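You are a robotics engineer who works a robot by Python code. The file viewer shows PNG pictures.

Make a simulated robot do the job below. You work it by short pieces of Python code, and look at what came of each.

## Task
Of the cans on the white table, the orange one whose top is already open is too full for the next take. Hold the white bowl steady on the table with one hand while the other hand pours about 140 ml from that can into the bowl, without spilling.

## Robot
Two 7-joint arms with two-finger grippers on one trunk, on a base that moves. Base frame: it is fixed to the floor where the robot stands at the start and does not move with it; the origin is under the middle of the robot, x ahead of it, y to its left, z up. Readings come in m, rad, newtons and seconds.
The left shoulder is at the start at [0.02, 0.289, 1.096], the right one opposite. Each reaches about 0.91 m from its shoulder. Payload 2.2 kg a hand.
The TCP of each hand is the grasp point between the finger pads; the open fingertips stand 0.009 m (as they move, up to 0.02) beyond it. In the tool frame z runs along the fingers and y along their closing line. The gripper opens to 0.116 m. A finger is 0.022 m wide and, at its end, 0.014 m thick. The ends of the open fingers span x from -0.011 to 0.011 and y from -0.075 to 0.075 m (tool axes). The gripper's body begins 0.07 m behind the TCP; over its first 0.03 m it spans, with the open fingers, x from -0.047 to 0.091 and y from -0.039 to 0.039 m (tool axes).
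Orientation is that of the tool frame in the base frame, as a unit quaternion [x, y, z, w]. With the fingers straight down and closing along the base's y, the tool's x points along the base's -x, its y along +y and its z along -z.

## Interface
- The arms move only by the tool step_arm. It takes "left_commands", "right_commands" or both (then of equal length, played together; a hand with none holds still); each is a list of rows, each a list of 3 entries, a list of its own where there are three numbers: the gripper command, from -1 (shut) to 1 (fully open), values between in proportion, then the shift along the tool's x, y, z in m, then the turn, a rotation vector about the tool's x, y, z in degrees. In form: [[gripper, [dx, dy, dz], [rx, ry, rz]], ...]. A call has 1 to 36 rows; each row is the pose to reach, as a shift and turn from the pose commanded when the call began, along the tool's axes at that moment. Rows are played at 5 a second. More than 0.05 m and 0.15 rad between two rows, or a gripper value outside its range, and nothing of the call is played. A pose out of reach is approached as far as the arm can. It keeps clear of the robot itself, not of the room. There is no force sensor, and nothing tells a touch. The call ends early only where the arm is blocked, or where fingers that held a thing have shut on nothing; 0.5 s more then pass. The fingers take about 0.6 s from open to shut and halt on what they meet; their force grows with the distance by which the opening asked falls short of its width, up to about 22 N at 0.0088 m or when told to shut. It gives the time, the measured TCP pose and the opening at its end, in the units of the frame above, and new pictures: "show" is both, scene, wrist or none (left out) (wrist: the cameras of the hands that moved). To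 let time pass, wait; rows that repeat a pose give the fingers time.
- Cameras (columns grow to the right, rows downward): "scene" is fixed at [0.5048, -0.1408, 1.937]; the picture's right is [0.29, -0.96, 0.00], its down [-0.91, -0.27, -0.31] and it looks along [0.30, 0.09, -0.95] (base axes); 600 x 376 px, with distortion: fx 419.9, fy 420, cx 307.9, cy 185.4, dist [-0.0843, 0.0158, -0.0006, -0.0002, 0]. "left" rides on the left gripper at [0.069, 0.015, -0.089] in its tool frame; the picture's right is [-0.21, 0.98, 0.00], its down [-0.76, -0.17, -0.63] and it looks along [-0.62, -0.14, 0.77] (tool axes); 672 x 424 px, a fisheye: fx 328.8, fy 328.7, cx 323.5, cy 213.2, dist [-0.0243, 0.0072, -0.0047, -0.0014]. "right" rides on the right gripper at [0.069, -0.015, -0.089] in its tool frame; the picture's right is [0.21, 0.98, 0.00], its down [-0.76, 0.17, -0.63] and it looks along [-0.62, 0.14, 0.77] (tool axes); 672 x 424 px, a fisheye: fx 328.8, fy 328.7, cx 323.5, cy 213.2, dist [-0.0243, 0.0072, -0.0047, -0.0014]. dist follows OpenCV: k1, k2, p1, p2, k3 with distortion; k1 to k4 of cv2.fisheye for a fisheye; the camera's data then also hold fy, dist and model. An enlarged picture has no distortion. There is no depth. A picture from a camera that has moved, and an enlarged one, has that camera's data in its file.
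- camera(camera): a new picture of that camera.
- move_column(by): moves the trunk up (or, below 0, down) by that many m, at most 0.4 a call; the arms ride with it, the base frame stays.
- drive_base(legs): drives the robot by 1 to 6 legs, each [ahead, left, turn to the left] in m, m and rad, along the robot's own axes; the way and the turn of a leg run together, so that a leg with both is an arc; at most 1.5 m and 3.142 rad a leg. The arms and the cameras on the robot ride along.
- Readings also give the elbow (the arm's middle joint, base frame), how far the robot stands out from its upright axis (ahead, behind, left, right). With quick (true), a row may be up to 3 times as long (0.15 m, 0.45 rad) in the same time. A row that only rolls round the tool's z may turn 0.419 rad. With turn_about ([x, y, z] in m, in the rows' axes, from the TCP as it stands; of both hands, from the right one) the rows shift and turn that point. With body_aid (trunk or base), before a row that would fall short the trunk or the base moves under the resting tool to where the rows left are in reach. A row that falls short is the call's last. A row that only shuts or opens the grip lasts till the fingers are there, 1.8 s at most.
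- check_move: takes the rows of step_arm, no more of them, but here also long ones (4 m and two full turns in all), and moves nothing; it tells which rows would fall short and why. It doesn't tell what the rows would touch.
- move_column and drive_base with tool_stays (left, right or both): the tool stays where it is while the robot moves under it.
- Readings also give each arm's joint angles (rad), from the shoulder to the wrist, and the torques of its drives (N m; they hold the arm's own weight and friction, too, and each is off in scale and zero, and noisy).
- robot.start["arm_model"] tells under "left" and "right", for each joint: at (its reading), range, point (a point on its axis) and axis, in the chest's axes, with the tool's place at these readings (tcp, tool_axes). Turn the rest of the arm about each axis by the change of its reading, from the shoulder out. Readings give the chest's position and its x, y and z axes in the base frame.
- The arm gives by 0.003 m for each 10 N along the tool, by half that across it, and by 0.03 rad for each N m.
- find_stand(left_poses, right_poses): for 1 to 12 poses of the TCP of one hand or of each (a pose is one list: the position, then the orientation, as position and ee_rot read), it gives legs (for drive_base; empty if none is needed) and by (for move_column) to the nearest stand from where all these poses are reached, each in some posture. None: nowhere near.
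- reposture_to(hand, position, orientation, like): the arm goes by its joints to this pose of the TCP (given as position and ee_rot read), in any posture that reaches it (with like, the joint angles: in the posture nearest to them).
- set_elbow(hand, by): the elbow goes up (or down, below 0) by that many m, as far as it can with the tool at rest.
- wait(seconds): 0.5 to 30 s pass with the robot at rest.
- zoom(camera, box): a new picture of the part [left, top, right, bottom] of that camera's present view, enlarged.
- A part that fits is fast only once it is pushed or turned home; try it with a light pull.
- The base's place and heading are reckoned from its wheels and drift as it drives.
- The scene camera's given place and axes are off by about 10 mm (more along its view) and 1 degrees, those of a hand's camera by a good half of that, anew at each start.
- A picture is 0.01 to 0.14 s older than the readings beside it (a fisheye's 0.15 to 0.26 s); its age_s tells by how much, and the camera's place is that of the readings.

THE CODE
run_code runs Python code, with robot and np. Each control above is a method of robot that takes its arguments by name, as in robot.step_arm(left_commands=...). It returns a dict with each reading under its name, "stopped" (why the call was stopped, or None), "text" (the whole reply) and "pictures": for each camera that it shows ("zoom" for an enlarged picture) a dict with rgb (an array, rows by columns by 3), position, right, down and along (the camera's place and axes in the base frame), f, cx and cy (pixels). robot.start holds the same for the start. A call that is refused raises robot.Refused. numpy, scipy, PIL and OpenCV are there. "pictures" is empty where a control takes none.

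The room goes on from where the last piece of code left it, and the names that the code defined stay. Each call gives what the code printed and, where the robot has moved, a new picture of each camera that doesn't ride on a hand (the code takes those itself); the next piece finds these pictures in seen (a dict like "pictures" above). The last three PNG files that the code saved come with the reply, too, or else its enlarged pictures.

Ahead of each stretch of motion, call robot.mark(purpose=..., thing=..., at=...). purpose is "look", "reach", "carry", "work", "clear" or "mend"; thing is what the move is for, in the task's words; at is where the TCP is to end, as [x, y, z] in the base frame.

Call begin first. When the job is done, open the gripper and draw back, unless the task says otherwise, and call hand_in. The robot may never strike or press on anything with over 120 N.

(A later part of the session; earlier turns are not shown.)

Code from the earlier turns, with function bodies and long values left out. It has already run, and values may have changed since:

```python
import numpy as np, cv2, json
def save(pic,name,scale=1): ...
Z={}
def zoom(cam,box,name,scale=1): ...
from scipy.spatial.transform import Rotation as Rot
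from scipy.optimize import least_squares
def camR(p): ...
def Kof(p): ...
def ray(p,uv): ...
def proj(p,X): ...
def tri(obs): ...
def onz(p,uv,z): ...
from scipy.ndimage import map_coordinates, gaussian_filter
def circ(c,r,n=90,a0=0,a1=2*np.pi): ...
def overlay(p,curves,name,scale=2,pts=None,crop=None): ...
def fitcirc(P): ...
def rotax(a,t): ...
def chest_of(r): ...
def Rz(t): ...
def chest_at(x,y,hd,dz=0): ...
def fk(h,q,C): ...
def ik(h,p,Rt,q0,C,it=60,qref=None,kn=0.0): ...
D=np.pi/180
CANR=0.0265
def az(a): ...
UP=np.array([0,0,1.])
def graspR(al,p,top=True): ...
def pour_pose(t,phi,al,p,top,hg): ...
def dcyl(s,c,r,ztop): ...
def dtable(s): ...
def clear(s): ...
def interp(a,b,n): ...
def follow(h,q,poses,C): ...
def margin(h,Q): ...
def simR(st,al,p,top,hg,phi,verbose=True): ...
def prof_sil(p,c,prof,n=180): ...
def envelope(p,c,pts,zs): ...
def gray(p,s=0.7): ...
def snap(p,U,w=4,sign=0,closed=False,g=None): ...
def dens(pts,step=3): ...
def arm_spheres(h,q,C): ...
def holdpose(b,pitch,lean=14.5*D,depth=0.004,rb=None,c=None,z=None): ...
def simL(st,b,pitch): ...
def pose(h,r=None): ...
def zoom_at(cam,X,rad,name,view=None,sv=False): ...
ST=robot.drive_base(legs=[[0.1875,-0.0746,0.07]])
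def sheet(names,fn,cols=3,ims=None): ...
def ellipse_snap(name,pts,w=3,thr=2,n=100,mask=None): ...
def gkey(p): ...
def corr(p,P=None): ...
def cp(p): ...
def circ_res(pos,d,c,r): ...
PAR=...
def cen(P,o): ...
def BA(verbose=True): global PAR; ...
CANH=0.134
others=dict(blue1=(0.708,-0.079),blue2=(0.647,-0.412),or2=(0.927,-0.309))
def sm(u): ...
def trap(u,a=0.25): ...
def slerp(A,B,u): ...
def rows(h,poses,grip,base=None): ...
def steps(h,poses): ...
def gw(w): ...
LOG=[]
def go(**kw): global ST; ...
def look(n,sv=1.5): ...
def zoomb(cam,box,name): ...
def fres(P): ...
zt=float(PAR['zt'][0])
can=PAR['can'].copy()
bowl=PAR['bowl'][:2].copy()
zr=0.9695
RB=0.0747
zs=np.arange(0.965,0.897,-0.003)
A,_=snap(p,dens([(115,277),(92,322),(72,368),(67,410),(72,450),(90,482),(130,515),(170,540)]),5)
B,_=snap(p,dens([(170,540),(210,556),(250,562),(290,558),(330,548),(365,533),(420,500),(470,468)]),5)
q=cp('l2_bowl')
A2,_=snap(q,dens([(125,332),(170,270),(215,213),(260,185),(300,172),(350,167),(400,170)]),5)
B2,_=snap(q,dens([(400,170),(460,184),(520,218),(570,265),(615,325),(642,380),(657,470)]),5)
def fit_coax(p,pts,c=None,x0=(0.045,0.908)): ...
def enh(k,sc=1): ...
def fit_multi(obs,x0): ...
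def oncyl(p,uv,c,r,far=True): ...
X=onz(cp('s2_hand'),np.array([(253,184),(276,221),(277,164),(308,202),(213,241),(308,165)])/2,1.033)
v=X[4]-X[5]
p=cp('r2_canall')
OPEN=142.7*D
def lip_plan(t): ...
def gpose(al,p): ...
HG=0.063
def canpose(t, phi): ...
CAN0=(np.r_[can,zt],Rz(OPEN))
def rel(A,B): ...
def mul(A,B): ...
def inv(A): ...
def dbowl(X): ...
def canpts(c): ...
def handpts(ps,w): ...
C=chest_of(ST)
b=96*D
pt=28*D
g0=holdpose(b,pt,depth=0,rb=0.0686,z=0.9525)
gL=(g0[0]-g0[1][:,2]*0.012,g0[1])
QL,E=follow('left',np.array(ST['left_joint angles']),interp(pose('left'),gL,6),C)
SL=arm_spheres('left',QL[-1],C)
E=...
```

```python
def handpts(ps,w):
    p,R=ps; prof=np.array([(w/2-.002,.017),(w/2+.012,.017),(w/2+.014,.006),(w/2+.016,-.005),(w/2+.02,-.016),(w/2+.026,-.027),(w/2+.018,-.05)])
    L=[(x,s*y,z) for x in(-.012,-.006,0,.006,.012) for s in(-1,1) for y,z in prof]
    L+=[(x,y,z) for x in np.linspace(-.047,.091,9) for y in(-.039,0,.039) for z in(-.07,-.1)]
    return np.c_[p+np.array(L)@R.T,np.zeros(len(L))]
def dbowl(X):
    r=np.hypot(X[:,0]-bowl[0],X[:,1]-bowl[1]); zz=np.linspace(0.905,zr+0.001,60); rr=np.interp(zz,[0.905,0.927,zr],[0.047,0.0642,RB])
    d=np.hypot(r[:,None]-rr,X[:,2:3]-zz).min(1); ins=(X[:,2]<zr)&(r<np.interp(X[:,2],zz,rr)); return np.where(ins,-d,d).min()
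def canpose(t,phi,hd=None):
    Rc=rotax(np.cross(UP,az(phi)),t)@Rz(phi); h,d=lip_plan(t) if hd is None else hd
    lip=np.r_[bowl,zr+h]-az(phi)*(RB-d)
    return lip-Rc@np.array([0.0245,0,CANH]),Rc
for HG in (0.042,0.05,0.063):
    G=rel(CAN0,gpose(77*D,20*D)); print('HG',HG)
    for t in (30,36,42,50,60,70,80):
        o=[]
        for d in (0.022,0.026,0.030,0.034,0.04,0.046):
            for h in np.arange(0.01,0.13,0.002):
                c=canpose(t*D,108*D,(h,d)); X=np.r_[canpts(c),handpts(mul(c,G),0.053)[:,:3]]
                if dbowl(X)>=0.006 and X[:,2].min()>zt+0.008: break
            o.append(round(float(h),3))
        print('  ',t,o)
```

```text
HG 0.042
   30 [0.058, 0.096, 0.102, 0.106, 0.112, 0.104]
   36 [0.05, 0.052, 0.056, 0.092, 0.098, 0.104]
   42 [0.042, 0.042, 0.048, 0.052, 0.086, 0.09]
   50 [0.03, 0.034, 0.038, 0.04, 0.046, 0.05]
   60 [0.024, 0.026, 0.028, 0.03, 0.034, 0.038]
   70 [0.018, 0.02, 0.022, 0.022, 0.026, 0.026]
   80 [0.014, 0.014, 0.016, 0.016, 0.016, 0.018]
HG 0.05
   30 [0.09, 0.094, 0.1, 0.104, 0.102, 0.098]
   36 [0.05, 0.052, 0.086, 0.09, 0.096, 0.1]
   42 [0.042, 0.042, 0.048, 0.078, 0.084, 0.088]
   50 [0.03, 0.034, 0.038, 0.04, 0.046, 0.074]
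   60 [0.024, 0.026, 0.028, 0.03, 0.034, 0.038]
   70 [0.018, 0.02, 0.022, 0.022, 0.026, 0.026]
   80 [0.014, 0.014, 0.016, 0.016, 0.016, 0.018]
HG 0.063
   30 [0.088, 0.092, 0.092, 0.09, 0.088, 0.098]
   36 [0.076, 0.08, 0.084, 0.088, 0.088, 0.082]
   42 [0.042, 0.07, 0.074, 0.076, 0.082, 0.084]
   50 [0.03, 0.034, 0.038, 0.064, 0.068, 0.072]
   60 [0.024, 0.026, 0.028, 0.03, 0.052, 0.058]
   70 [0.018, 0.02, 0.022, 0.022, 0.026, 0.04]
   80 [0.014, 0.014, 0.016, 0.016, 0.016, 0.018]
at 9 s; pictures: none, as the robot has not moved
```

```python
from scipy.interpolate import PchipInterpolator as PCH
def arm_spheres(h,q,C):
    x,R,P,A=fk(h,q,C); s=[]
    for a,b,r in ((P[1],P[3],0.06),(P[3]-A[3]*0.03,P[3]+A[3]*0.03,0.057),(P[3],P[4],0.05),(P[4],P[5],0.045),(P[5]-A[5]*0.025,P[5]+A[5]*0.025,0.04),(P[5],x-R[:,2]*0.11,0.04)):
        for u in np.linspace(0,1,8): s.append(np.r_[a+(b-a)*u,r])
    for c in ([0.07,0,-0.10,0.03],[-0.01,0,-0.10,0.045],[0,0.042,-0.028,0.016],[0,-0.042,-0.028,0.016],[0,0.033,0.005,0.014],[0,-0.033,0.005,0.014]): s.append(np.r_[x+R@np.array(c[:3]),c[3]])
    return np.array(s)
_h=PCH([0,15,22,30,36,42,50,60,70,80,95],[0.105,0.086,0.077,0.065,0.056,0.050,0.045,0.039,0.031,0.025,0.022])
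_d=PCH([0,15,22,30,36,42,50,60,70,80,95],[-0.035,-0.008,0.005,0.018,0.0255,0.031,0.038,0.043,0.045,0.046,0.046])
def lip_plan(t): return float(_h(t/D)),float(_d(t/D))
HG=0.047
def bez(P,u):
    P=[np.array(p,float) for p in P]
    while len(P)>1: P=[a+(b-a)*u for a,b in zip(P,P[1:])]
    return P[0]
def carry(c0,c1,N,lift=0.16,a=0.3):
    ctrl=[c0[0],c0[0]+UP*lift*0.6,c0[0]+UP*lift+np.array([0.03,0.01,0]),c1[0]+np.array([-0.10,-0.08,0.10]),c1[0]+np.array([0.0,-0.03,0.025]),c1[0]]
    uu=np.linspace(0,1,400); X=np.array([bez(ctrl,u) for u in uu]); s=np.r_[0,np.cumsum(np.linalg.norm(np.diff(X,axis=0),axis=1))]; s/=s[-1]
    out=[]
    for u in np.linspace(0,1,N+1)[1:]:
        f=trap(u,a); out.append((bez(ctrl,np.interp(f,s,uu)),slerp(c0[1],c1[1],sm((f-0.15)/0.85))))
    return out
def report(h,Q,C):
    cl=[clear(arm_spheres(h,q,C)) for q in Q]; return {k:round(float(min(c[k] for c in cl)),3) for k in cl[0]}
for al,p_,ph0,ph1 in((77,20,104,110),(77,20,110,112),(77,20,114,116),(80,20,108,112),(80,23,110,114),(77,24,110,114)):
    g=gpose(al*D,p_*D); G=rel(CAN0,g)
    cs=[canpose(t*D,np.interp(t,[15,80],[ph0,ph1])*D) for t in np.arange(15,91,3)]
    Qa,Ea=follow('right',np.array(ST['right_joint angles']),interp(pose('right'),g,8),C)
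    cc=carry(CAN0,cs[0],25)
    Q0,E0=follow('right',Qa[-1],[mul(c,G) for c in cc],C)
    Q,E=follow('right',Q0[-1],[mul(c,G) for c in cs],C); SS=[arm_spheres('right',q,C) for q in Q]
    print(al,p_,ph0,ph1,'err',E0.max().round(3),E.max().round(3),report('right',Q,C),'bowl-can %.3f bowl-hand %.3f'%(min(dbowl(canpts(c)) for c in cs),min(dbowl(handpts(mul(c,G),0.053)) for c in cs)),'arms %.3f'%min((np.linalg.norm(s[:,None,:3]-SL[None,:,:3],axis=2)-s[:,None,3]-SL[None,:,3]).min() for s in SS),'minz %.3f'%min(canpts(c)[:,2].min()-zt for c in cs))
    print('   carry',report('right',Q0,C),margin('right',Q0).min().round(3),'can-blue1 %.3f'%min(dcyl(np.c_[canpts(c),np.zeros(672)],others['blue1'],CANR,1.036) for c in cc));print(np.c_[Q,[fk('right',q,C)[2][3] for q in Q]][[0,7,15,22]].round(2))
```

```text
77 20 104 110 err 0.0 0.0 {'blue1': 0.028, 'blue2': 0.031, 'or2': 0.065, 'table': 0.032, 'glass': 0.143, 'cube': 0.072} bowl-can 0.007 bowl-hand 0.008 arms 0.042 minz 0.014
   carry {'blue1': 0.058, 'blue2': 0.031, 'or2': 0.049, 'table': 0.027, 'glass': 0.142, 'cube': 0.072} 0.111 can-blue1 0.069
[[ 1.48  0.4   1.4   1.16  0.79  0.34  0.62  0.58 -0.45  1.14]
 [ 1.56  0.31  1.26  1.13  0.74  0.49  0.48  0.59 -0.41  1.16]
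 [ 1.66  0.21  1.12  1.12  0.71  0.66  0.29  0.59 -0.38  1.19]
 [ 1.72  0.12  1.    1.1   0.66  0.8   0.14  0.59 -0.35  1.21]]
77 20 110 112 err 0.0 0.0 {'blue1': 0.034, 'blue2': 0.06, 'or2': 0.035, 'table': 0.032, 'glass': 0.147, 'cube': 0.076} bowl-can 0.007 bowl-hand 0.008 arms 0.043 minz 0.014
   carry {'blue1': 0.058, 'blue2': 0.045, 'or2': 0.035, 'table': 0.027, 'glass': 0.138, 'cube': 0.076} 0.111 can-blue1 0.067
[[ 1.68  0.28  0.94  1.02  1.55  0.01  0.2   0.59 -0.41  1.2 ]
 [ 1.62  0.27  1.14  1.05  0.92  0.33  0.37  0.59 -0.4   1.18]
 [ 1.7   0.19  1.03  1.08  0.77  0.55  0.29  0.59 -0.37  1.2 ]
 [ 1.76  0.1   0.91  1.08  0.7   0.72  0.18  0.59 -0.34  1.22]]
77 20 114 116 err 0.0 0.0 {'blue1': 0.046, 'blue2': 0.101, 'or2': 0.031, 'table': 0.032, 'glass': 0.151, 'cube': 0.078} bowl-can 0.007 bowl-hand 0.008 arms 0.045 minz 0.014
   carry {'blue1': 0.058, 'blue2': 0.045, 'or2': 0.03, 'table': 0.027, 'glass': 0.139, 'cube': 0.078} 0.111 can-blue1 0.066
[[ 1.78  0.12  0.53  0.91  1.28 -0.27  0.81  0.59 -0.36  1.22]
 [ 1.74  0.16  0.78  0.97  1.15  0.09  0.43  0.59 -0.37  1.21]
 [ 1.78  0.12  0.8   1.03  0.86  0.37  0.38  0.59 -0.35  1.23]
 [ 1.83  0.03  0.7   1.05  0.76  0.55  0.31  0.58 -0.32  1.25]]
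80 20 108 112 err 0.0 0.0 {'blue1': 0.041, 'blue2': 0.082, 'or2': 0.041, 'table': 0.032, 'glass': 0.152, 'cube': 0.075} bowl-can 0.007 bowl-hand 0.008 arms 0.043 minz 0.014
   carry {'blue1': 0.059, 'blue2': 0.035, 'or2': 0.038, 'table': 0.027, 'glass': 0.14, 'cube': 0.074} 0.141 can-blue1 0.068
[[ 1.77  0.22  0.73  1.04  1.46 -0.1   0.46  0.59 -0.39  1.22]
 [ 1.69  0.24  0.99  1.05  1.06  0.27  0.36  0.59 -0.39  1.2 ]
 [ 1.77  0.14  0.88  1.07  0.94  0.48  0.27  0.59 -0.36  1.23]
 [ 1.83  0.04  0.77  1.06  0.87  0.64  0.17  0.58 -0.32  1.24]]
80 23 110 114 err 0.0 0.0 {'blue1': 0.045, 'blue2': 0.135, 'or2': 0.044, 'table': 0.032, 'glass': 0.161, 'cube': 0.081} bowl-can 0.007 bowl-hand 0.008 arms 0.038 minz 0.014
   carry {'blue1': 0.06, 'blue2': 0.035, 'or2': 0.037, 'table': 0.031, 'glass': 0.15, 'cube': 0.081} 0.131 can-blue1 0.067
[[ 1.84  0.1   0.47  0.98  1.28 -0.22  0.88  0.59 -0.35  1.24]
 [ 1.86  0.02  0.46  1.    1.21  0.01  0.71  0.58 -0.33  1.25]
 [ 1.93 -0.12  0.32  1.02  1.17  0.2   0.6   0.57 -0.28  1.27]
 [ 1.96 -0.25  0.2   1.03  1.16  0.36  0.48  0.56 -0.24  1.28]]
77 24 110 114 err 0.0 0.0 {'blue1': 0.034, 'blue2': 0.081, 'or2': 0.041, 'table': 0.032, 'glass': 0.154, 'cube': 0.083} bowl-can 0.007 bowl-hand 0.008 arms 0.035 minz 0.014
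   carry {'blue1': 0.058, 'blue2': 0.044, 'or2': 0.041, 'table': 0.031, 'glass': 0.153, 'cube': 0.082} 0.098 can-blue1 0.067
[[ 1.68  0.28  1.    1.01  1.71  0.13 -0.    0.59 -0.41  1.19]
 [ 1.76  0.16  0.83  1.03  1.09  0.26  0.49  0.59 -0.37  1.22]
 [ 1.82  0.06  0.72  1.04  0.95  0.46  0.43  0.58 -0.33  1.24]
 [ 1.86 -0.05  0.61  1.04  0.87  0.62  0.33  0.58 -0.3   1.25]]
at 9 s; pictures: none, as the robot has not moved
```

```python
AL=77*D; PI_=20*D
gR=gpose(AL,PI_); aR=pose('right'); aL=pose('left'); N=10; PR=[];PL=[]
for u in np.linspace(0,1,N+1)[1:]:
    s=trap(u,0.35)
    PR.append((bez([aR[0],gR[0]-az(AL)*0.04+UP*0.015,gR[0]],s),slerp(aR[1],gR[1],s)))
    PL.append((bez([aL[0],gL[0]-gL[1][:,2]*0.04,gL[0]],s),slerp(aL[1],gL[1],sm(u*1.3))))
gr=[1+(gw(0.08)-1)*sm(u) for u in np.linspace(0,1,N+1)[1:]]
print(steps('right',PR),steps('left',PL),[round(dbowl(handpts(p,0.042)[np.abs((handpts(p,0.042)[:,:3]-p[0])@p[1][:,1]-0.03)<0.029][:,:3]),3) for p in PL])
print('pred',follow('right',np.array(ST['right_joint angles']),PR,C)[0][-1])
robot.mark(purpose='reach',thing='the open orange can (right hand) and the white bowl (left hand)',at=gR[0].round(3).tolist())
go(left_commands=rows('left',PL,gw(0.04)),right_commands=rows('right',PR,gr))
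def perr(h,g): p,R=pose(h); return (p-g[0]).round(4),(Rot.from_matrix(R@g[1].T).as_rotvec()/D).round(2)
print(perr('right',gR),perr('left',gL))
look(3)
```

```text
(np.float64(0.019), 0.006) (np.float64(0.011), 0.043) [np.float64(0.046), np.float64(0.043), np.float64(0.036), np.float64(0.029), np.float64(0.023), np.float64(0.019), np.float64(0.018), np.float64(0.017), np.float64(0.017), np.float64(0.017)]
pred [ 1.9179  1.1358  0.5969  2.3578  1.1227 -0.2051  0.0471]
t: 12.2
left_position: [0.9335, 0.071, 0.9633]
left_ee_rot: [-0.081, 0.96, -0.109, 0.246]
left_width: 0.0375
left_joint angles: [1.991, -0.216, 0.112, 0.955, 0.15, -0.489, 0.225]
left_joint torques: [26.67, 1.2, 1.03, -7.27, -0.16, 0.62, 0.01]
left_elbow: [0.5305, 0.163, 1.2911]
right_position: [0.5559, -0.2106, 0.9485]
right_ee_rot: [0.641, 0.51, 0.447, -0.359]
right_width: 0.0796
right_joint angles: [1.918, 1.138, 0.599, 2.367, 1.138, -0.201, 0.031]
right_joint torques: [13.0, -2.88, 6.74, 3.23, -0.02, -1.08, -0.16]
right_elbow: [0.4157, -0.6672, 1.2102]
left joints allow a turn about the tool's z of: [3.84, -1.92]
right joints allow a turn about the tool's z of: [3.142, -5.236]
trunk travel left (down, up): [-0.319, 0.171]
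robot x, y, heading: [0.1861, -0.0656, 0.066]
stands out: [0.776, 0.31, 0.354, 0.695]
chest position: [0.192, -0.0703, 1.1734]
chest axes: [[0.9977, 0.068, -0.0043], [-0.068, 0.9977, 0.0025], [0.0045, -0.0022, 1.0]]
(array([0.0019, 0.0008, 0.    ]), array([0.03, 0.25, 0.19])) (array([-0.0006,  0.0019,  0.0005]), array([0.08, 0.03, 0.03]))
at 12 s; pictures: scene, l3.png, r3.png, s3.png
```

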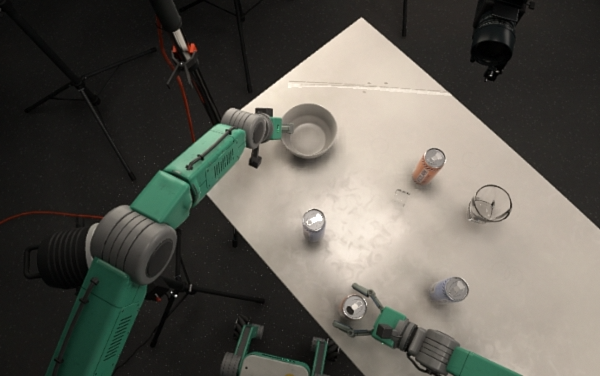

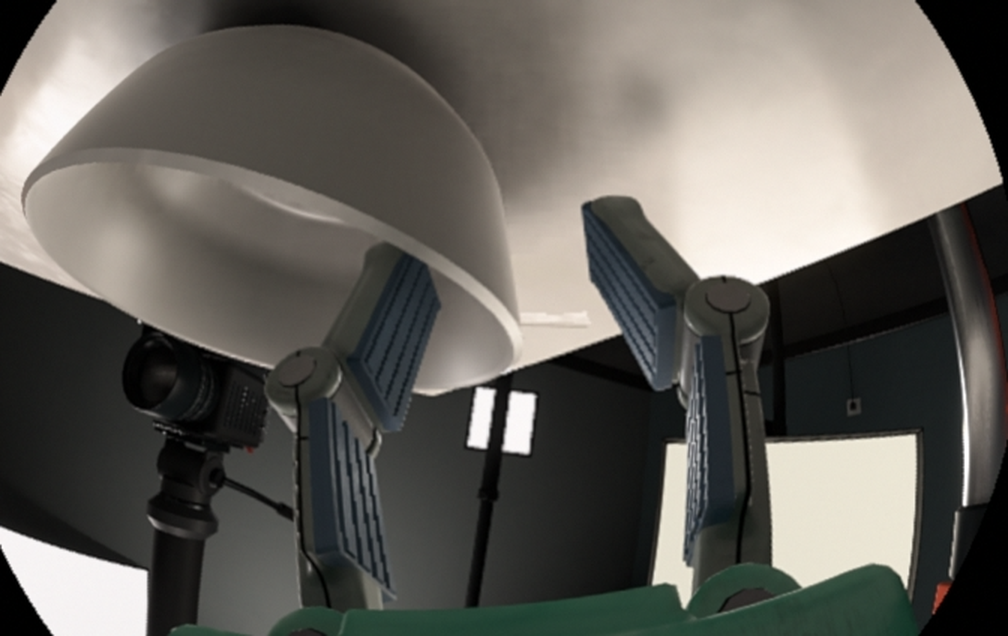

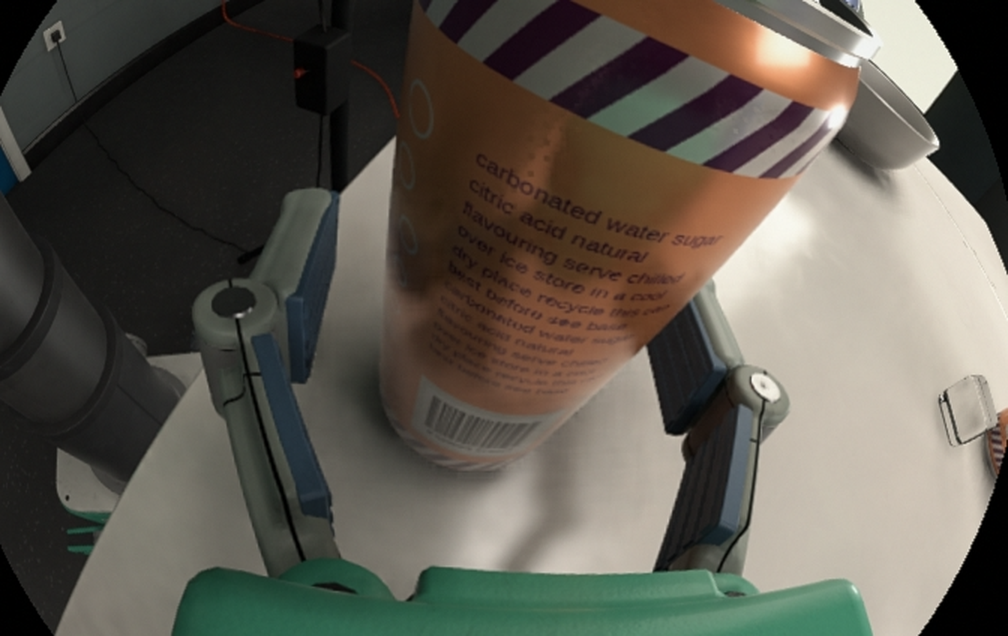

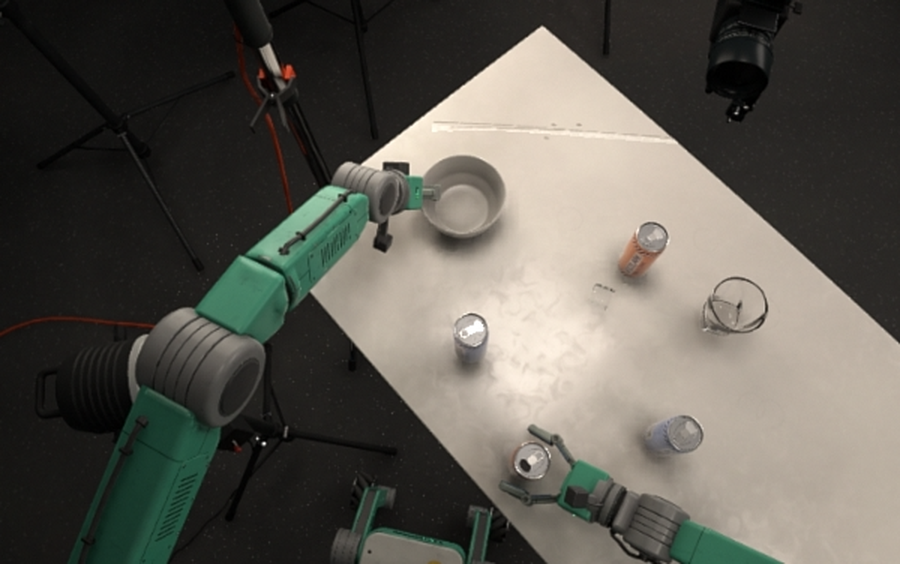

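```python
zoomb('left',[10,10,355,270],'l3_bowl'); zoomb('left',[230,110,380,270],'l3_rim'); zoomb('scene',[330,282,410,345],'s3_can'); zoomb('scene',[278,100,338,162],'s3_bowl'); zoomb('left',[60,90,260,200],'l3_in')
rimc=circ(PAR['bowl'][:3],PAR['bowl'][3]+0.0004,200)
ims=[overlay(cp('l3_bowl'),[rimc,circ([*bowl,0.927],0.0642,100)],None,1),overlay(cp('l3_rim'),[rimc],None,1),overlay(cp('s3_can'),[circ([*can,1.0355],0.0245),np.array([pose('right')[0]+pose('right')[1]@[0.0127,s*0.05,-0.031] for s in(-1,1)])],None,1),overlay(cp('r3'),[circ([*can,z],0.0265,120) for z in(0.91,0.9485,1.0)],None,1)]
sheet(['l3_bowl','l3_rim','s3_can','r3'],'a5.png',2,ims)
```

```text
at 12 s; pictures: a5.png
```

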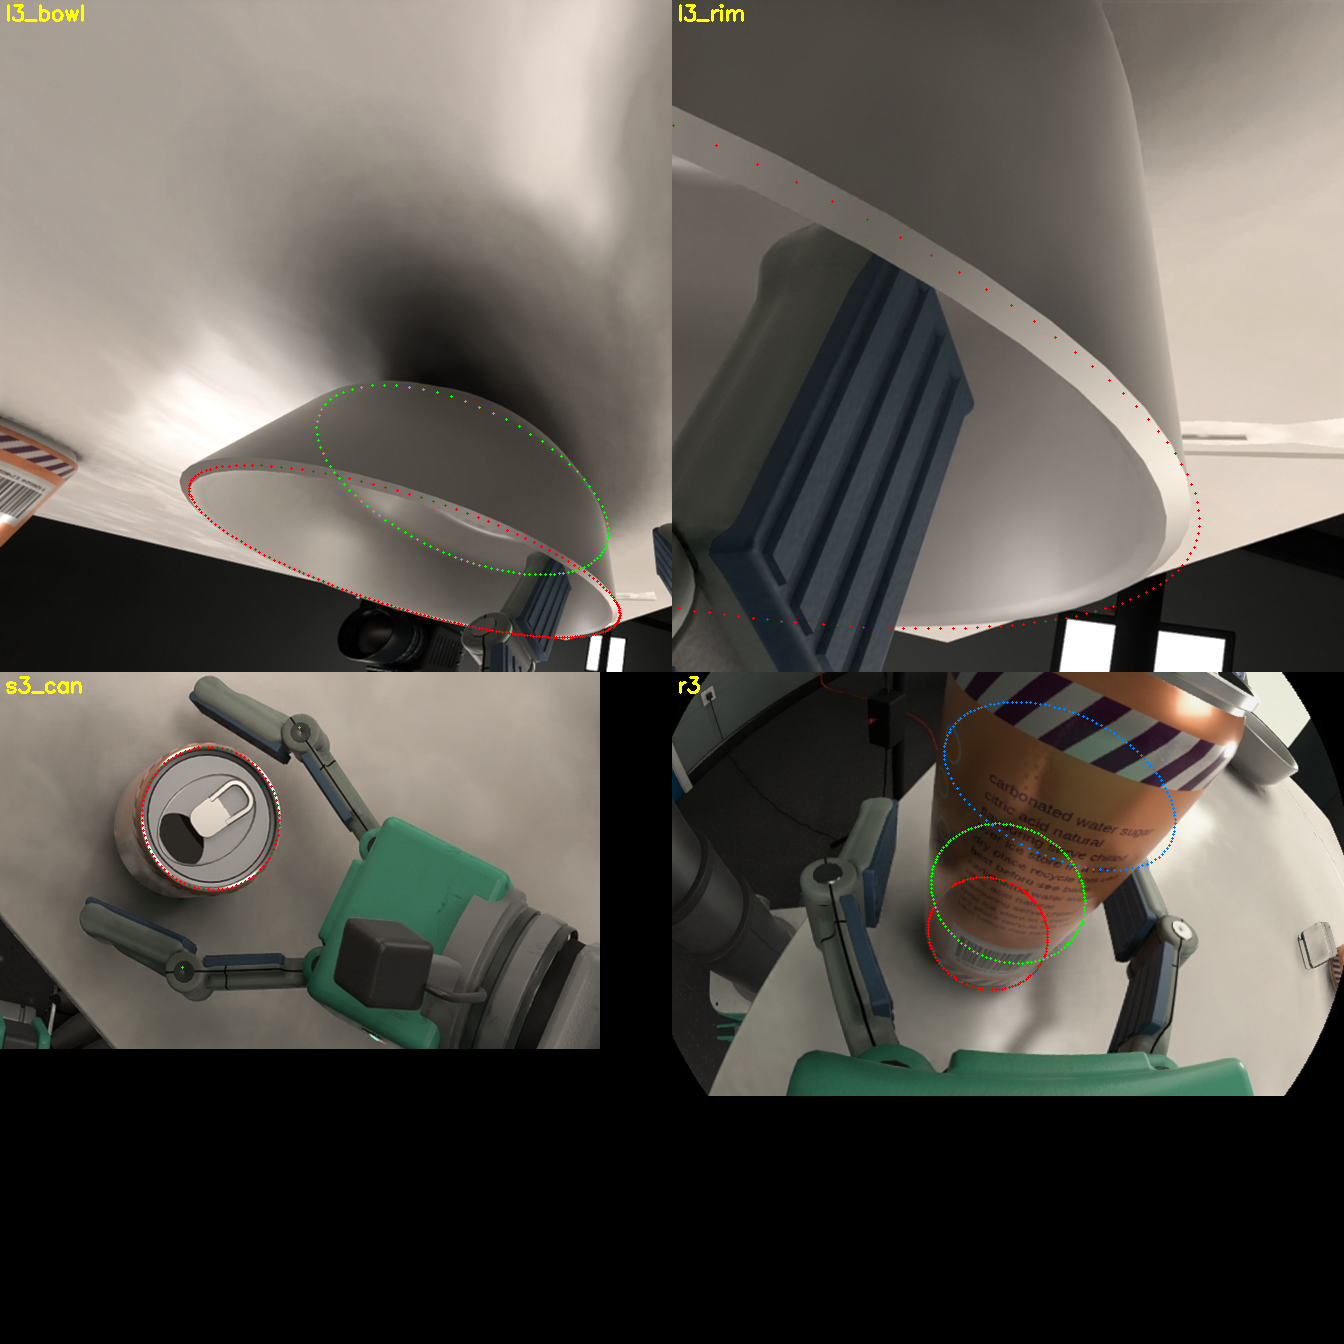

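```python
p=cp('l3_bowl'); q=cp('l3_rim')
d=np.r_[ray(p,[(180,483),(190,466),(250,458),(330,465),(420,485),(520,525),(600,582),(620,615),(200,515),(270,560),(360,598),(440,622)]),ray(q,[(0,106),(260,237),(440,368),(520,500),(480,577),(400,612),(300,625)])]
s=least_squares(lambda x:np.r_[(circ_res(p['position'],d,x,0.0738)-0.0011)/0.0003,(x-PAR['bowl'][:3])/0.003],PAR['bowl'][:3],x_scale=0.001); print(s.x-PAR['bowl'][:3],s.fun.round(1))
dy=float((gL[0]+(s.x-PAR['bowl'][:3])-pose('left')[0])@pose('left')[1][:,1]); print('dy',dy)
dy=float(np.clip(dy,-0.004,0))
robot.mark(purpose='reach',thing='the open orange can (right hand) and the white bowl (left hand)',at=gR[0].round(3).tolist())
Lr=[[gw(0.026),[0,dy*0.7,0],[0,0,0]],[gw(0.014),[0,dy,0],[0,0,0]],[gw(0.007),[0,dy,0],[0,0,0]],[-1,[0,dy,0],[0,0,0]]]
Rr=[[gw(w),[0,-0.0007,0],[0,0,0]] for w in(0.068,0.058,0.050,0.040)]
go(left_commands=Lr,right_commands=Rr)
look(4,0)
zoomb('left',[10,10,355,270],'l4_bowl'); zoomb('scene',[330,282,410,345],'s4_can'); zoomb('scene',[278,100,338,162],'s4_bowl'); zoomb('left',[60,90,260,200],'l4_in')
sheet(['l4','r4','s4_can','s4_bowl'],'a6.png',2,[Z['l4']['rgb'],Z['r4']['rgb'],overlay(cp('s4_can'),[circ([*can,1.0355],0.0245)],None,1),overlay(cp('s4_bowl'),[rimc[::2]],None,1)])
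```

```text
[-0.0013 -0.0006 -0.0004] [-0.9 -0.5 -1.3  0.7  3.3  3.4 -1.3  2.2 -0.9  0.2  2.5  4.5 -1.4 -0.5 -0.  -0.7 -2.1 -1.3 -1.3 -0.4 -0.2 -0.1]
dy -0.002109782810494093
t: 14.6
left_position: [0.9337, 0.0683, 0.9634]
left_ee_rot: [-0.082, 0.961, -0.106, 0.244]
left_width: 0.0044
left_joint angles: [1.988, -0.223, 0.106, 0.942, 0.15, -0.504, 0.234]
left_joint torques: [26.79, 0.99, 1.69, -7.53, -0.13, 0.39, 0.0]
left_elbow: [0.5281, 0.1595, 1.2934]
right_position: [0.5554, -0.2098, 0.9483]
right_ee_rot: [0.642, 0.511, 0.444, -0.359]
right_width: 0.0458
right_joint angles: [1.915, 1.138, 0.604, 2.368, 1.143, -0.192, 0.03]
right_joint torques: [12.09, -3.18, 5.62, 3.53, -0.13, -0.9, -0.05]
right_elbow: [0.4157, -0.6672, 1.2102]
left joints allow a turn about the tool's z of: [3.84, -1.92]
right joints allow a turn about the tool's z of: [3.142, -5.236]
trunk travel left (down, up): [-0.319, 0.171]
robot x, y, heading: [0.1861, -0.0656, 0.066]
stands out: [0.775, 0.31, 0.354, 0.695]
chest position: [0.192, -0.0705, 1.1734]
chest axes: [[0.9977, 0.068, -0.0043], [-0.068, 0.9977, 0.0026], [0.0045, -0.0023, 1.0]]
at 15 s; pictures: scene, a6.png
```

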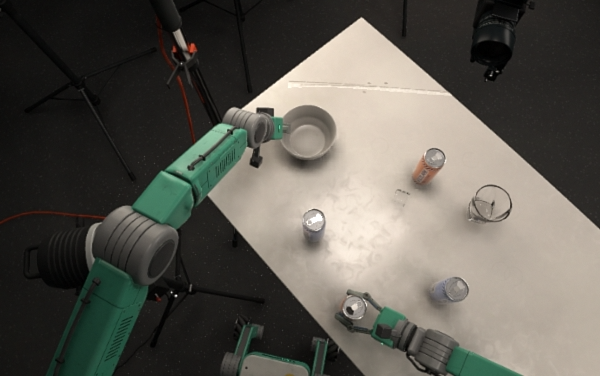

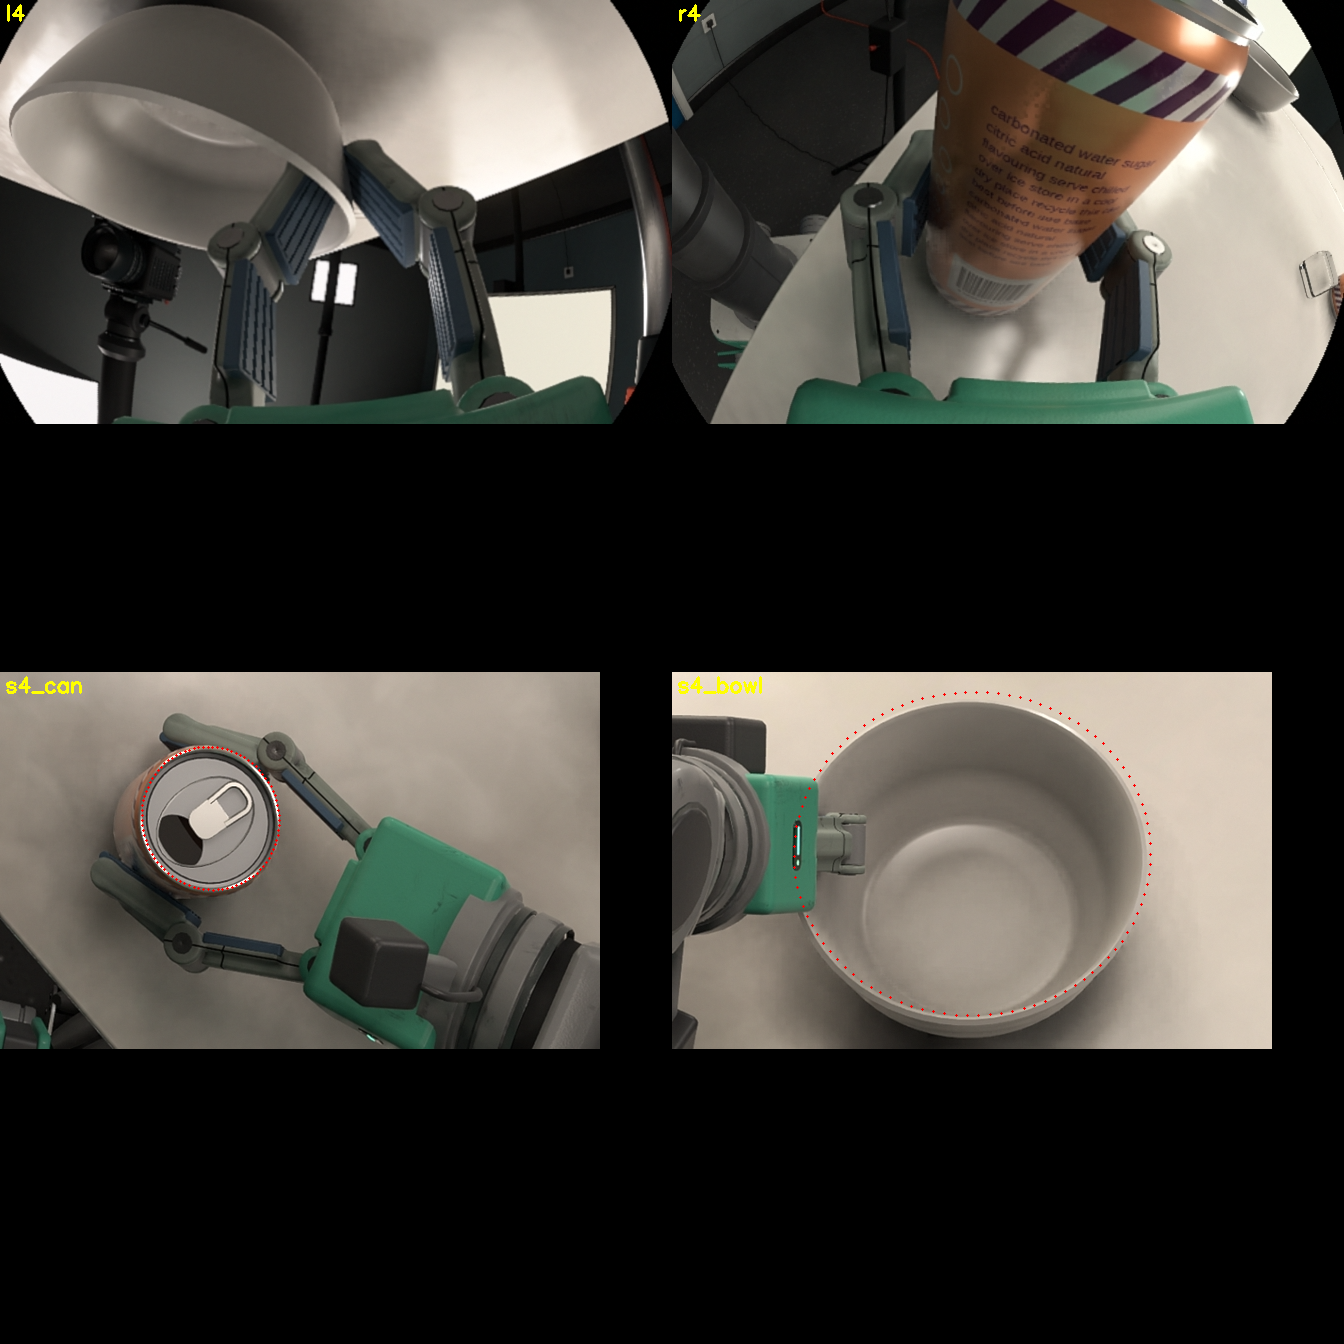

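```python
zoomb('right',[545,25,640,125],'r4_bowl'); zoomb('left',[230,110,440,290],'l4_rim'); zoomb('left',[5,60,200,240],'l4_b2')
sheet(['l4_bowl','l4_rim','r4_bowl','l4_b2'],'a7.png',2,[overlay(cp(k),[rimc[::2]],None,1) for k in['l4_bowl','l4_rim','r4_bowl','l4_b2']])
```

```text
at 15 s; pictures: a7.png
```

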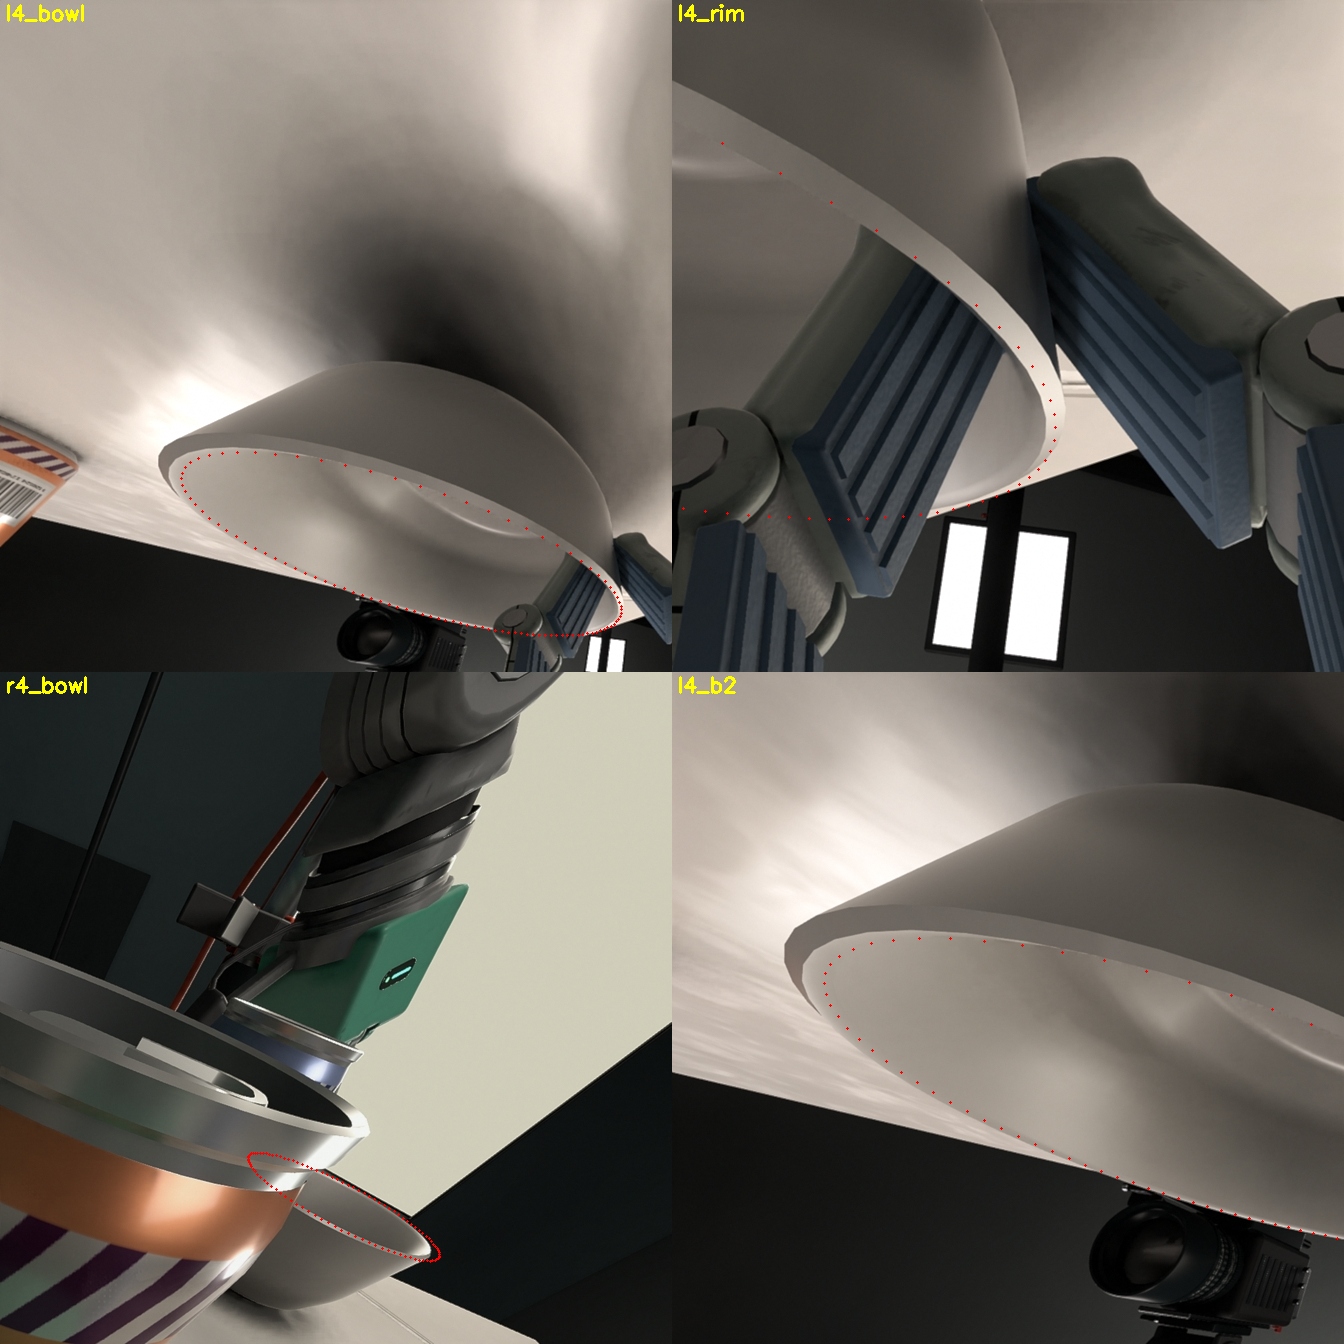

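```python
def rimres(p,U,x,r=0.0738,tube=0.0011):
    R=Rot.from_rotvec([x[3],x[4],0]).as_matrix(); d=np.atleast_2d(ray(p,U))@R; pos=R.T@(p['position']-x[:3])
    return circ_res(pos,d,np.zeros(3),r)-tube
def snapline(k,pts,w=3,step=12,sign=0): return snap(Z[k],dens(pts,step),w,sign)[0]
def fitrim(obs,tilt=True,x0=None,show=None):
    L=[(cp(k),U) for k,U in obs]; x0=np.r_[PAR['bowl'][:3],0,0] if x0 is None else x0
    s=least_squares(lambda x:np.concatenate([rimres(p,U,x)/0.0003*np.sqrt(8/len(U)) for p,U in L]+[x[3:]/(0.2 if tilt else 1e-5)]),x0,x_scale=0.001,loss='soft_l1')
    print('centre',s.x[:3],'tilt deg',(s.x[3:]/D).round(2),'rms mm',[round(float(np.sqrt((rimres(p,U,s.x)**2).mean())*1e3),2) for p,U in L])
    if show: sheet([k for k,U in obs],show,2,[overlay(p,[],None,1,pts=U) for p,U in L])
    return s.x
def scene_rim(k,c,mask):
    p=cp(k); return ellipse_snap(k,proj(p,circ(c,0.0749,12)),w=4,mask=mask)
o3=[('l3_bowl',np.r_[snapline('l3_bowl',[(200,462),(250,458),(330,465),(420,485),(520,525),(590,573)]),snapline('l3_bowl',[(181,488),(200,515),(270,560),(360,598),(440,622)])]),('l3_rim',snapline('l3_rim',[(520,500),(505,555),(480,577),(400,612),(300,625)])),('s3_bowl',scene_rim('s3_bowl',PAR['bowl'][:3],lambda V:(V[:,0]>160)&(V[:,1]<270)))]
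o4=[('l4_bowl',np.r_[snapline('l4_bowl',[(180,438),(230,433),(300,441),(400,465),(500,506),(590,562)]),snapline('l4_bowl',[(160,466),(180,495),(250,547),(340,591),(440,622)])]),('l4_rim',snapline('l4_rim',[(392,400),(392,430),(378,465),(345,492),(300,506)])),('s4_bowl',scene_rim('s4_bowl',PAR['bowl'][:3]+[-0.0055,0.001,0],lambda V:(V[:,0]>160)&(V[:,1]<270)))]
x3=fitrim(o3); x4=fitrim(o4,show='a8.png'); fitrim(o3,False); fitrim(o4,False)
```

```text
centre [ 0.9467 -0.0012  0.9683] tilt deg [-0.71 -0.06] rms mm [0.61, 0.55, 0.95]
centre [ 0.9417 -0.0001  0.9695] tilt deg [0.36 0.45] rms mm [0.67, 0.28, 0.65]
centre [ 0.9465 -0.0016  0.9683] tilt deg [-0. -0.] rms mm [0.74, 0.58, 1.01]
centre [ 0.9416 -0.0001  0.9696] tilt deg [0. 0.] rms mm [0.79, 0.33, 0.7]
at 15 s; pictures: a8.png
```

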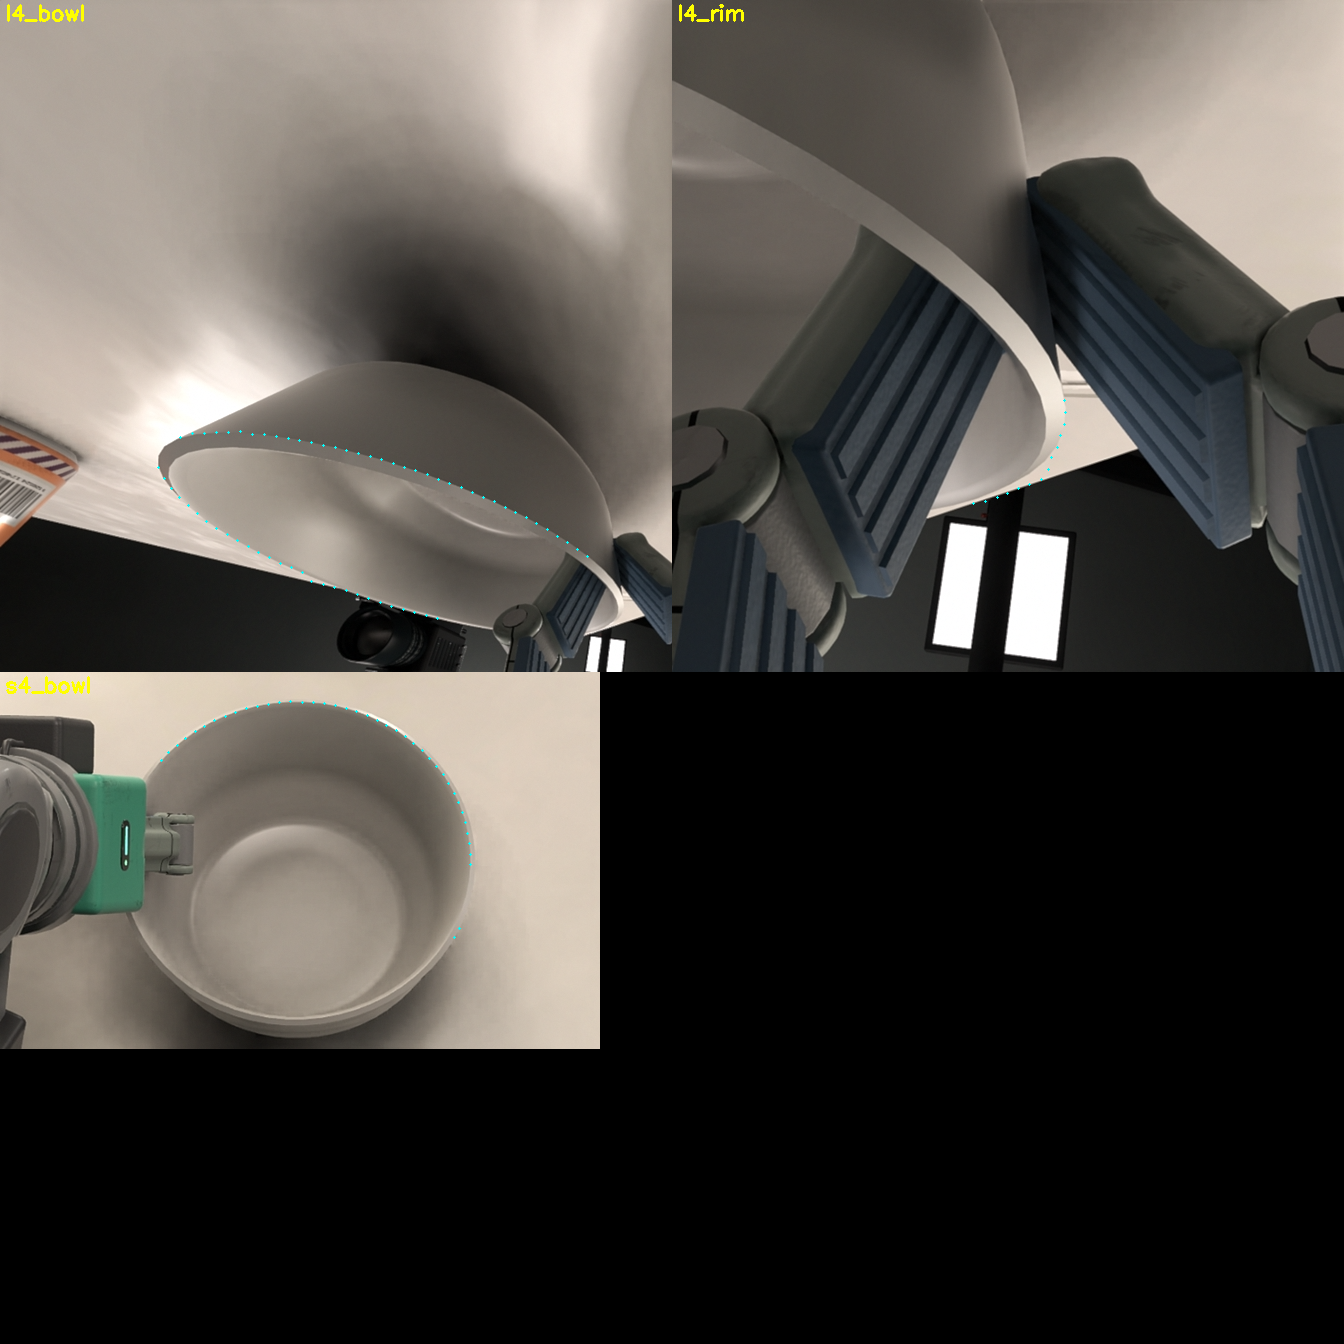

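```python
def hp(k): g=np.log(gray(Z[k],1.0)+5); return g-gaussian_filter(g,5)
A,B=hp('s3_bowl'),hp('s4_bowl'); p=cp('s3_bowl')
def ringshift(r,z,w,mask):
    X=np.concatenate([circ([*PAR['bowl'][:2],z],rr,240) for rr in np.linspace(r-w,r+w,13)]); U=proj(p,X); m=mask(U); X=X[m]; a=map_coordinates(A,U[m].T[::-1],order=1)
    f=lambda x:map_coordinates(B,proj(p,X+[x[0],x[1],0]).T[::-1],order=3,prefilter=False)-a
    best=min(((np.sum(f((i,j))**2),i,j) for i in np.arange(-.008,0,.0005) for j in np.arange(-.003,.004,.0005)))
    return least_squares(f,best[1:],x_scale=1e-3).x
print('rim',ringshift(0.0735,0.9695,0.003,lambda U:U[:,0]>165))
print('floor',ringshift(0.0457,0.910,0.004,lambda U:(U[:,0]>215)|(U[:,1]>215)))
print('kink out',ringshift(0.0642,0.927,0.002,lambda U:U[:,1]>340))
# left camera: rotation between l3 and l4 from the far background
sift=cv2.SIFT_create(contrastThreshold=0.01)
def match(a,b,mask=None):
    ga,gb=[cv2.cvtColor(np.ascontiguousarray(Z[k]['rgb']),cv2.COLOR_RGB2GRAY) for k in(a,b)]
    pts=cv2.goodFeaturesToTrack(ga,200,0.02,6,mask=mask); q,st,er=cv2.calcOpticalFlowPyrLK(ga,gb,pts,None,winSize=(11,11),maxLevel=1); return pts[st[:,0]==1,0],q[st[:,0]==1,0]
m=np.zeros((424,672),np.uint8); m[260:305,308:362]=255; m[255:400,530:625]=255; m[290:420,0:170]=255
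a,b=match('l3','l4',m); da,db=ray(cp('l3'),a),ray(cp('l4'),b); e=np.cross(db,da); print(len(a),'rot err deg',np.median(e,0)/D,Rot.align_vectors(da,db)[0].as_rotvec()/D)
print(cp('l3')['position'],cp('l4')['position'])
m=np.zeros((672,672),np.uint8); m[410:540,0:85]=255
a,b=match('l3_bowl','l4_bowl',m); X=oncyl(cp('l3_bowl'),a,PAR['or2'],0.03,False); ok=np.isfinite(X[:,0]); print('or2 px err',np.median(b[ok]-proj(cp('l4_bowl'),X[ok]),0),Z['l4_bowl']['f'])
```

```text
rim [-0.0047  0.0003]
floor [-0.0049  0.0003]
kink out [-0.0047  0.0003]
68 rot err deg [-0.0408 -0.1294 -0.0837] [-0.0081 -0.1971 -0.0744]
[0.8343 0.0783 1.0046] [0.8365 0.0776 1.0066]
code25:12: RuntimeWarning: invalid value encountered in sqrt
  o=p['position'][:2]-c; a=d[:2]@d[:2]; b=o@d[:2]; t=(-b+(1 if far else -1)*np.sqrt(b*b-a*(o@o-r*r)))/a; out.append(p['position']+t*d)
or2 px err [6.9727 2.4625] 278.0
at 15 s; pictures: none, as the robot has not moved
```

```python
bowl0=bowl.copy(); bowl=PAR['bowl'][:2]+[-0.0047,0.0003]
graspT=(0.5*(pose('right')[0]+np.array([0.5552,-0.2104,0.9485])),slerp(pose('right')[1],pose('right',LOG[-2])[1],0.5))
G=rel(CAN0,graspT); GW=gw(0.040)
def phi_of(td): return np.interp(td,[20,80],[106,112])*D
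c1=canpose(22*D,phi_of(22)); cc=carry(CAN0,c1,27)
PR=[mul(c,G) for c in cc]; C=chest_of(ST)
Q0,E0=follow('right',np.array(ST['right_joint angles']),PR,C)
cs=[canpose(t*D,phi_of(t)) for t in np.arange(22,91,3)]
Q,E=follow('right',Q0[-1],[mul(c,G) for c in cs],C)
print(steps('right',PR),report('right',Q0,C),report('right',Q,C))
print(np.c_[[c[0] for c in cc],Q0,[fk('right',q,C)[2][3] for q in Q0],[dbowl(np.r_[canpts(c),handpts(mul(c,G),0.053)[:,:3]]) for c in cc]][::2].round(3))
print([round(dbowl(np.r_[canpts(c),handpts(mul(c,G),0.053)[:,:3]]),4) for c in cs])
print(robot.check_move(right_commands=rows('right',PR,GW,graspT))['text'])
```

```text
(np.float64(0.029), 0.069) {'blue1': 0.055, 'blue2': 0.042, 'or2': 0.054, 'table': 0.027, 'glass': 0.152, 'cube': 0.077} {'blue1': 0.033, 'blue2': 0.046, 'or2': 0.073, 'table': 0.032, 'glass': 0.153, 'cube': 0.078}
[[ 0.553 -0.215  0.902  1.917  1.123  0.604  2.357  1.143 -0.202  0.041  0.421 -0.666  1.207  0.324]
 [ 0.553 -0.215  0.91   1.959  1.124  0.586  2.37   1.136 -0.197  0.068  0.419 -0.666  1.214  0.323]
 [ 0.556 -0.215  0.938  2.105  1.108  0.514  2.397  1.11  -0.199  0.172  0.415 -0.665  1.239  0.321]
 [ 0.577 -0.213  0.979  2.321  1.008  0.405  2.374  1.075 -0.273  0.363  0.417 -0.647  1.291  0.307]
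 [ 0.625 -0.211  1.006  2.394  0.884  0.396  2.262  1.078 -0.342  0.502  0.43  -0.619  1.329  0.274]
 [ 0.681 -0.208  1.016  2.359  0.81   0.464  2.14   1.133 -0.308  0.531  0.449 -0.598  1.338  0.236]
 [ 0.737 -0.204  1.017  2.259  0.779  0.596  2.022  1.234 -0.18   0.461  0.47  -0.586  1.325  0.193]
 [ 0.793 -0.199  1.012  1.959  0.841  0.994  1.899  1.259  0.131  0.32   0.494 -0.594  1.256  0.152]
 [ 0.848 -0.191  1.001  1.772  0.771  1.208  1.757  1.015  0.304  0.477  0.521 -0.571  1.218  0.115]
 [ 0.901 -0.181  0.985  1.681  0.65   1.278  1.58   0.884  0.381  0.556  0.547 -0.533  1.198  0.077]
 [ 0.947 -0.167  0.964  1.622  0.516  1.291  1.373  0.838  0.387  0.572  0.569 -0.488  1.181  0.041]
 [ 0.975 -0.151  0.944  1.582  0.41   1.279  1.206  0.849  0.352  0.556  0.581 -0.451  1.168  0.018]
 [ 0.982 -0.14   0.933  1.559  0.365  1.28   1.144  0.844  0.338  0.555  0.584 -0.436  1.16   0.01 ]
 [ 0.982 -0.138  0.931  1.554  0.359  1.282  1.137  0.84   0.338  0.558  0.585 -0.433  1.158  0.008]]
[np.float64(0.0078), np.float64(0.0076), np.float64(0.0077), np.float64(0.0082), np.float64(0.0088), np.float64(0.0092), np.float64(0.0084), np.float64(0.008), np.float64(0.0076), np.float64(0.0075), np.float64(0.0079), np.float64(0.0085), np.float64(0.0092), np.float64(0.0097), np.float64(0.01), np.float64(0.0104), np.float64(0.011), np.float64(0.0116), np.float64(0.0121), np.float64(0.0131), np.float64(0.0148), np.float64(0.0165), np.float64(0.0183)]
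every row is in reach
at 15 s; pictures: scene
```

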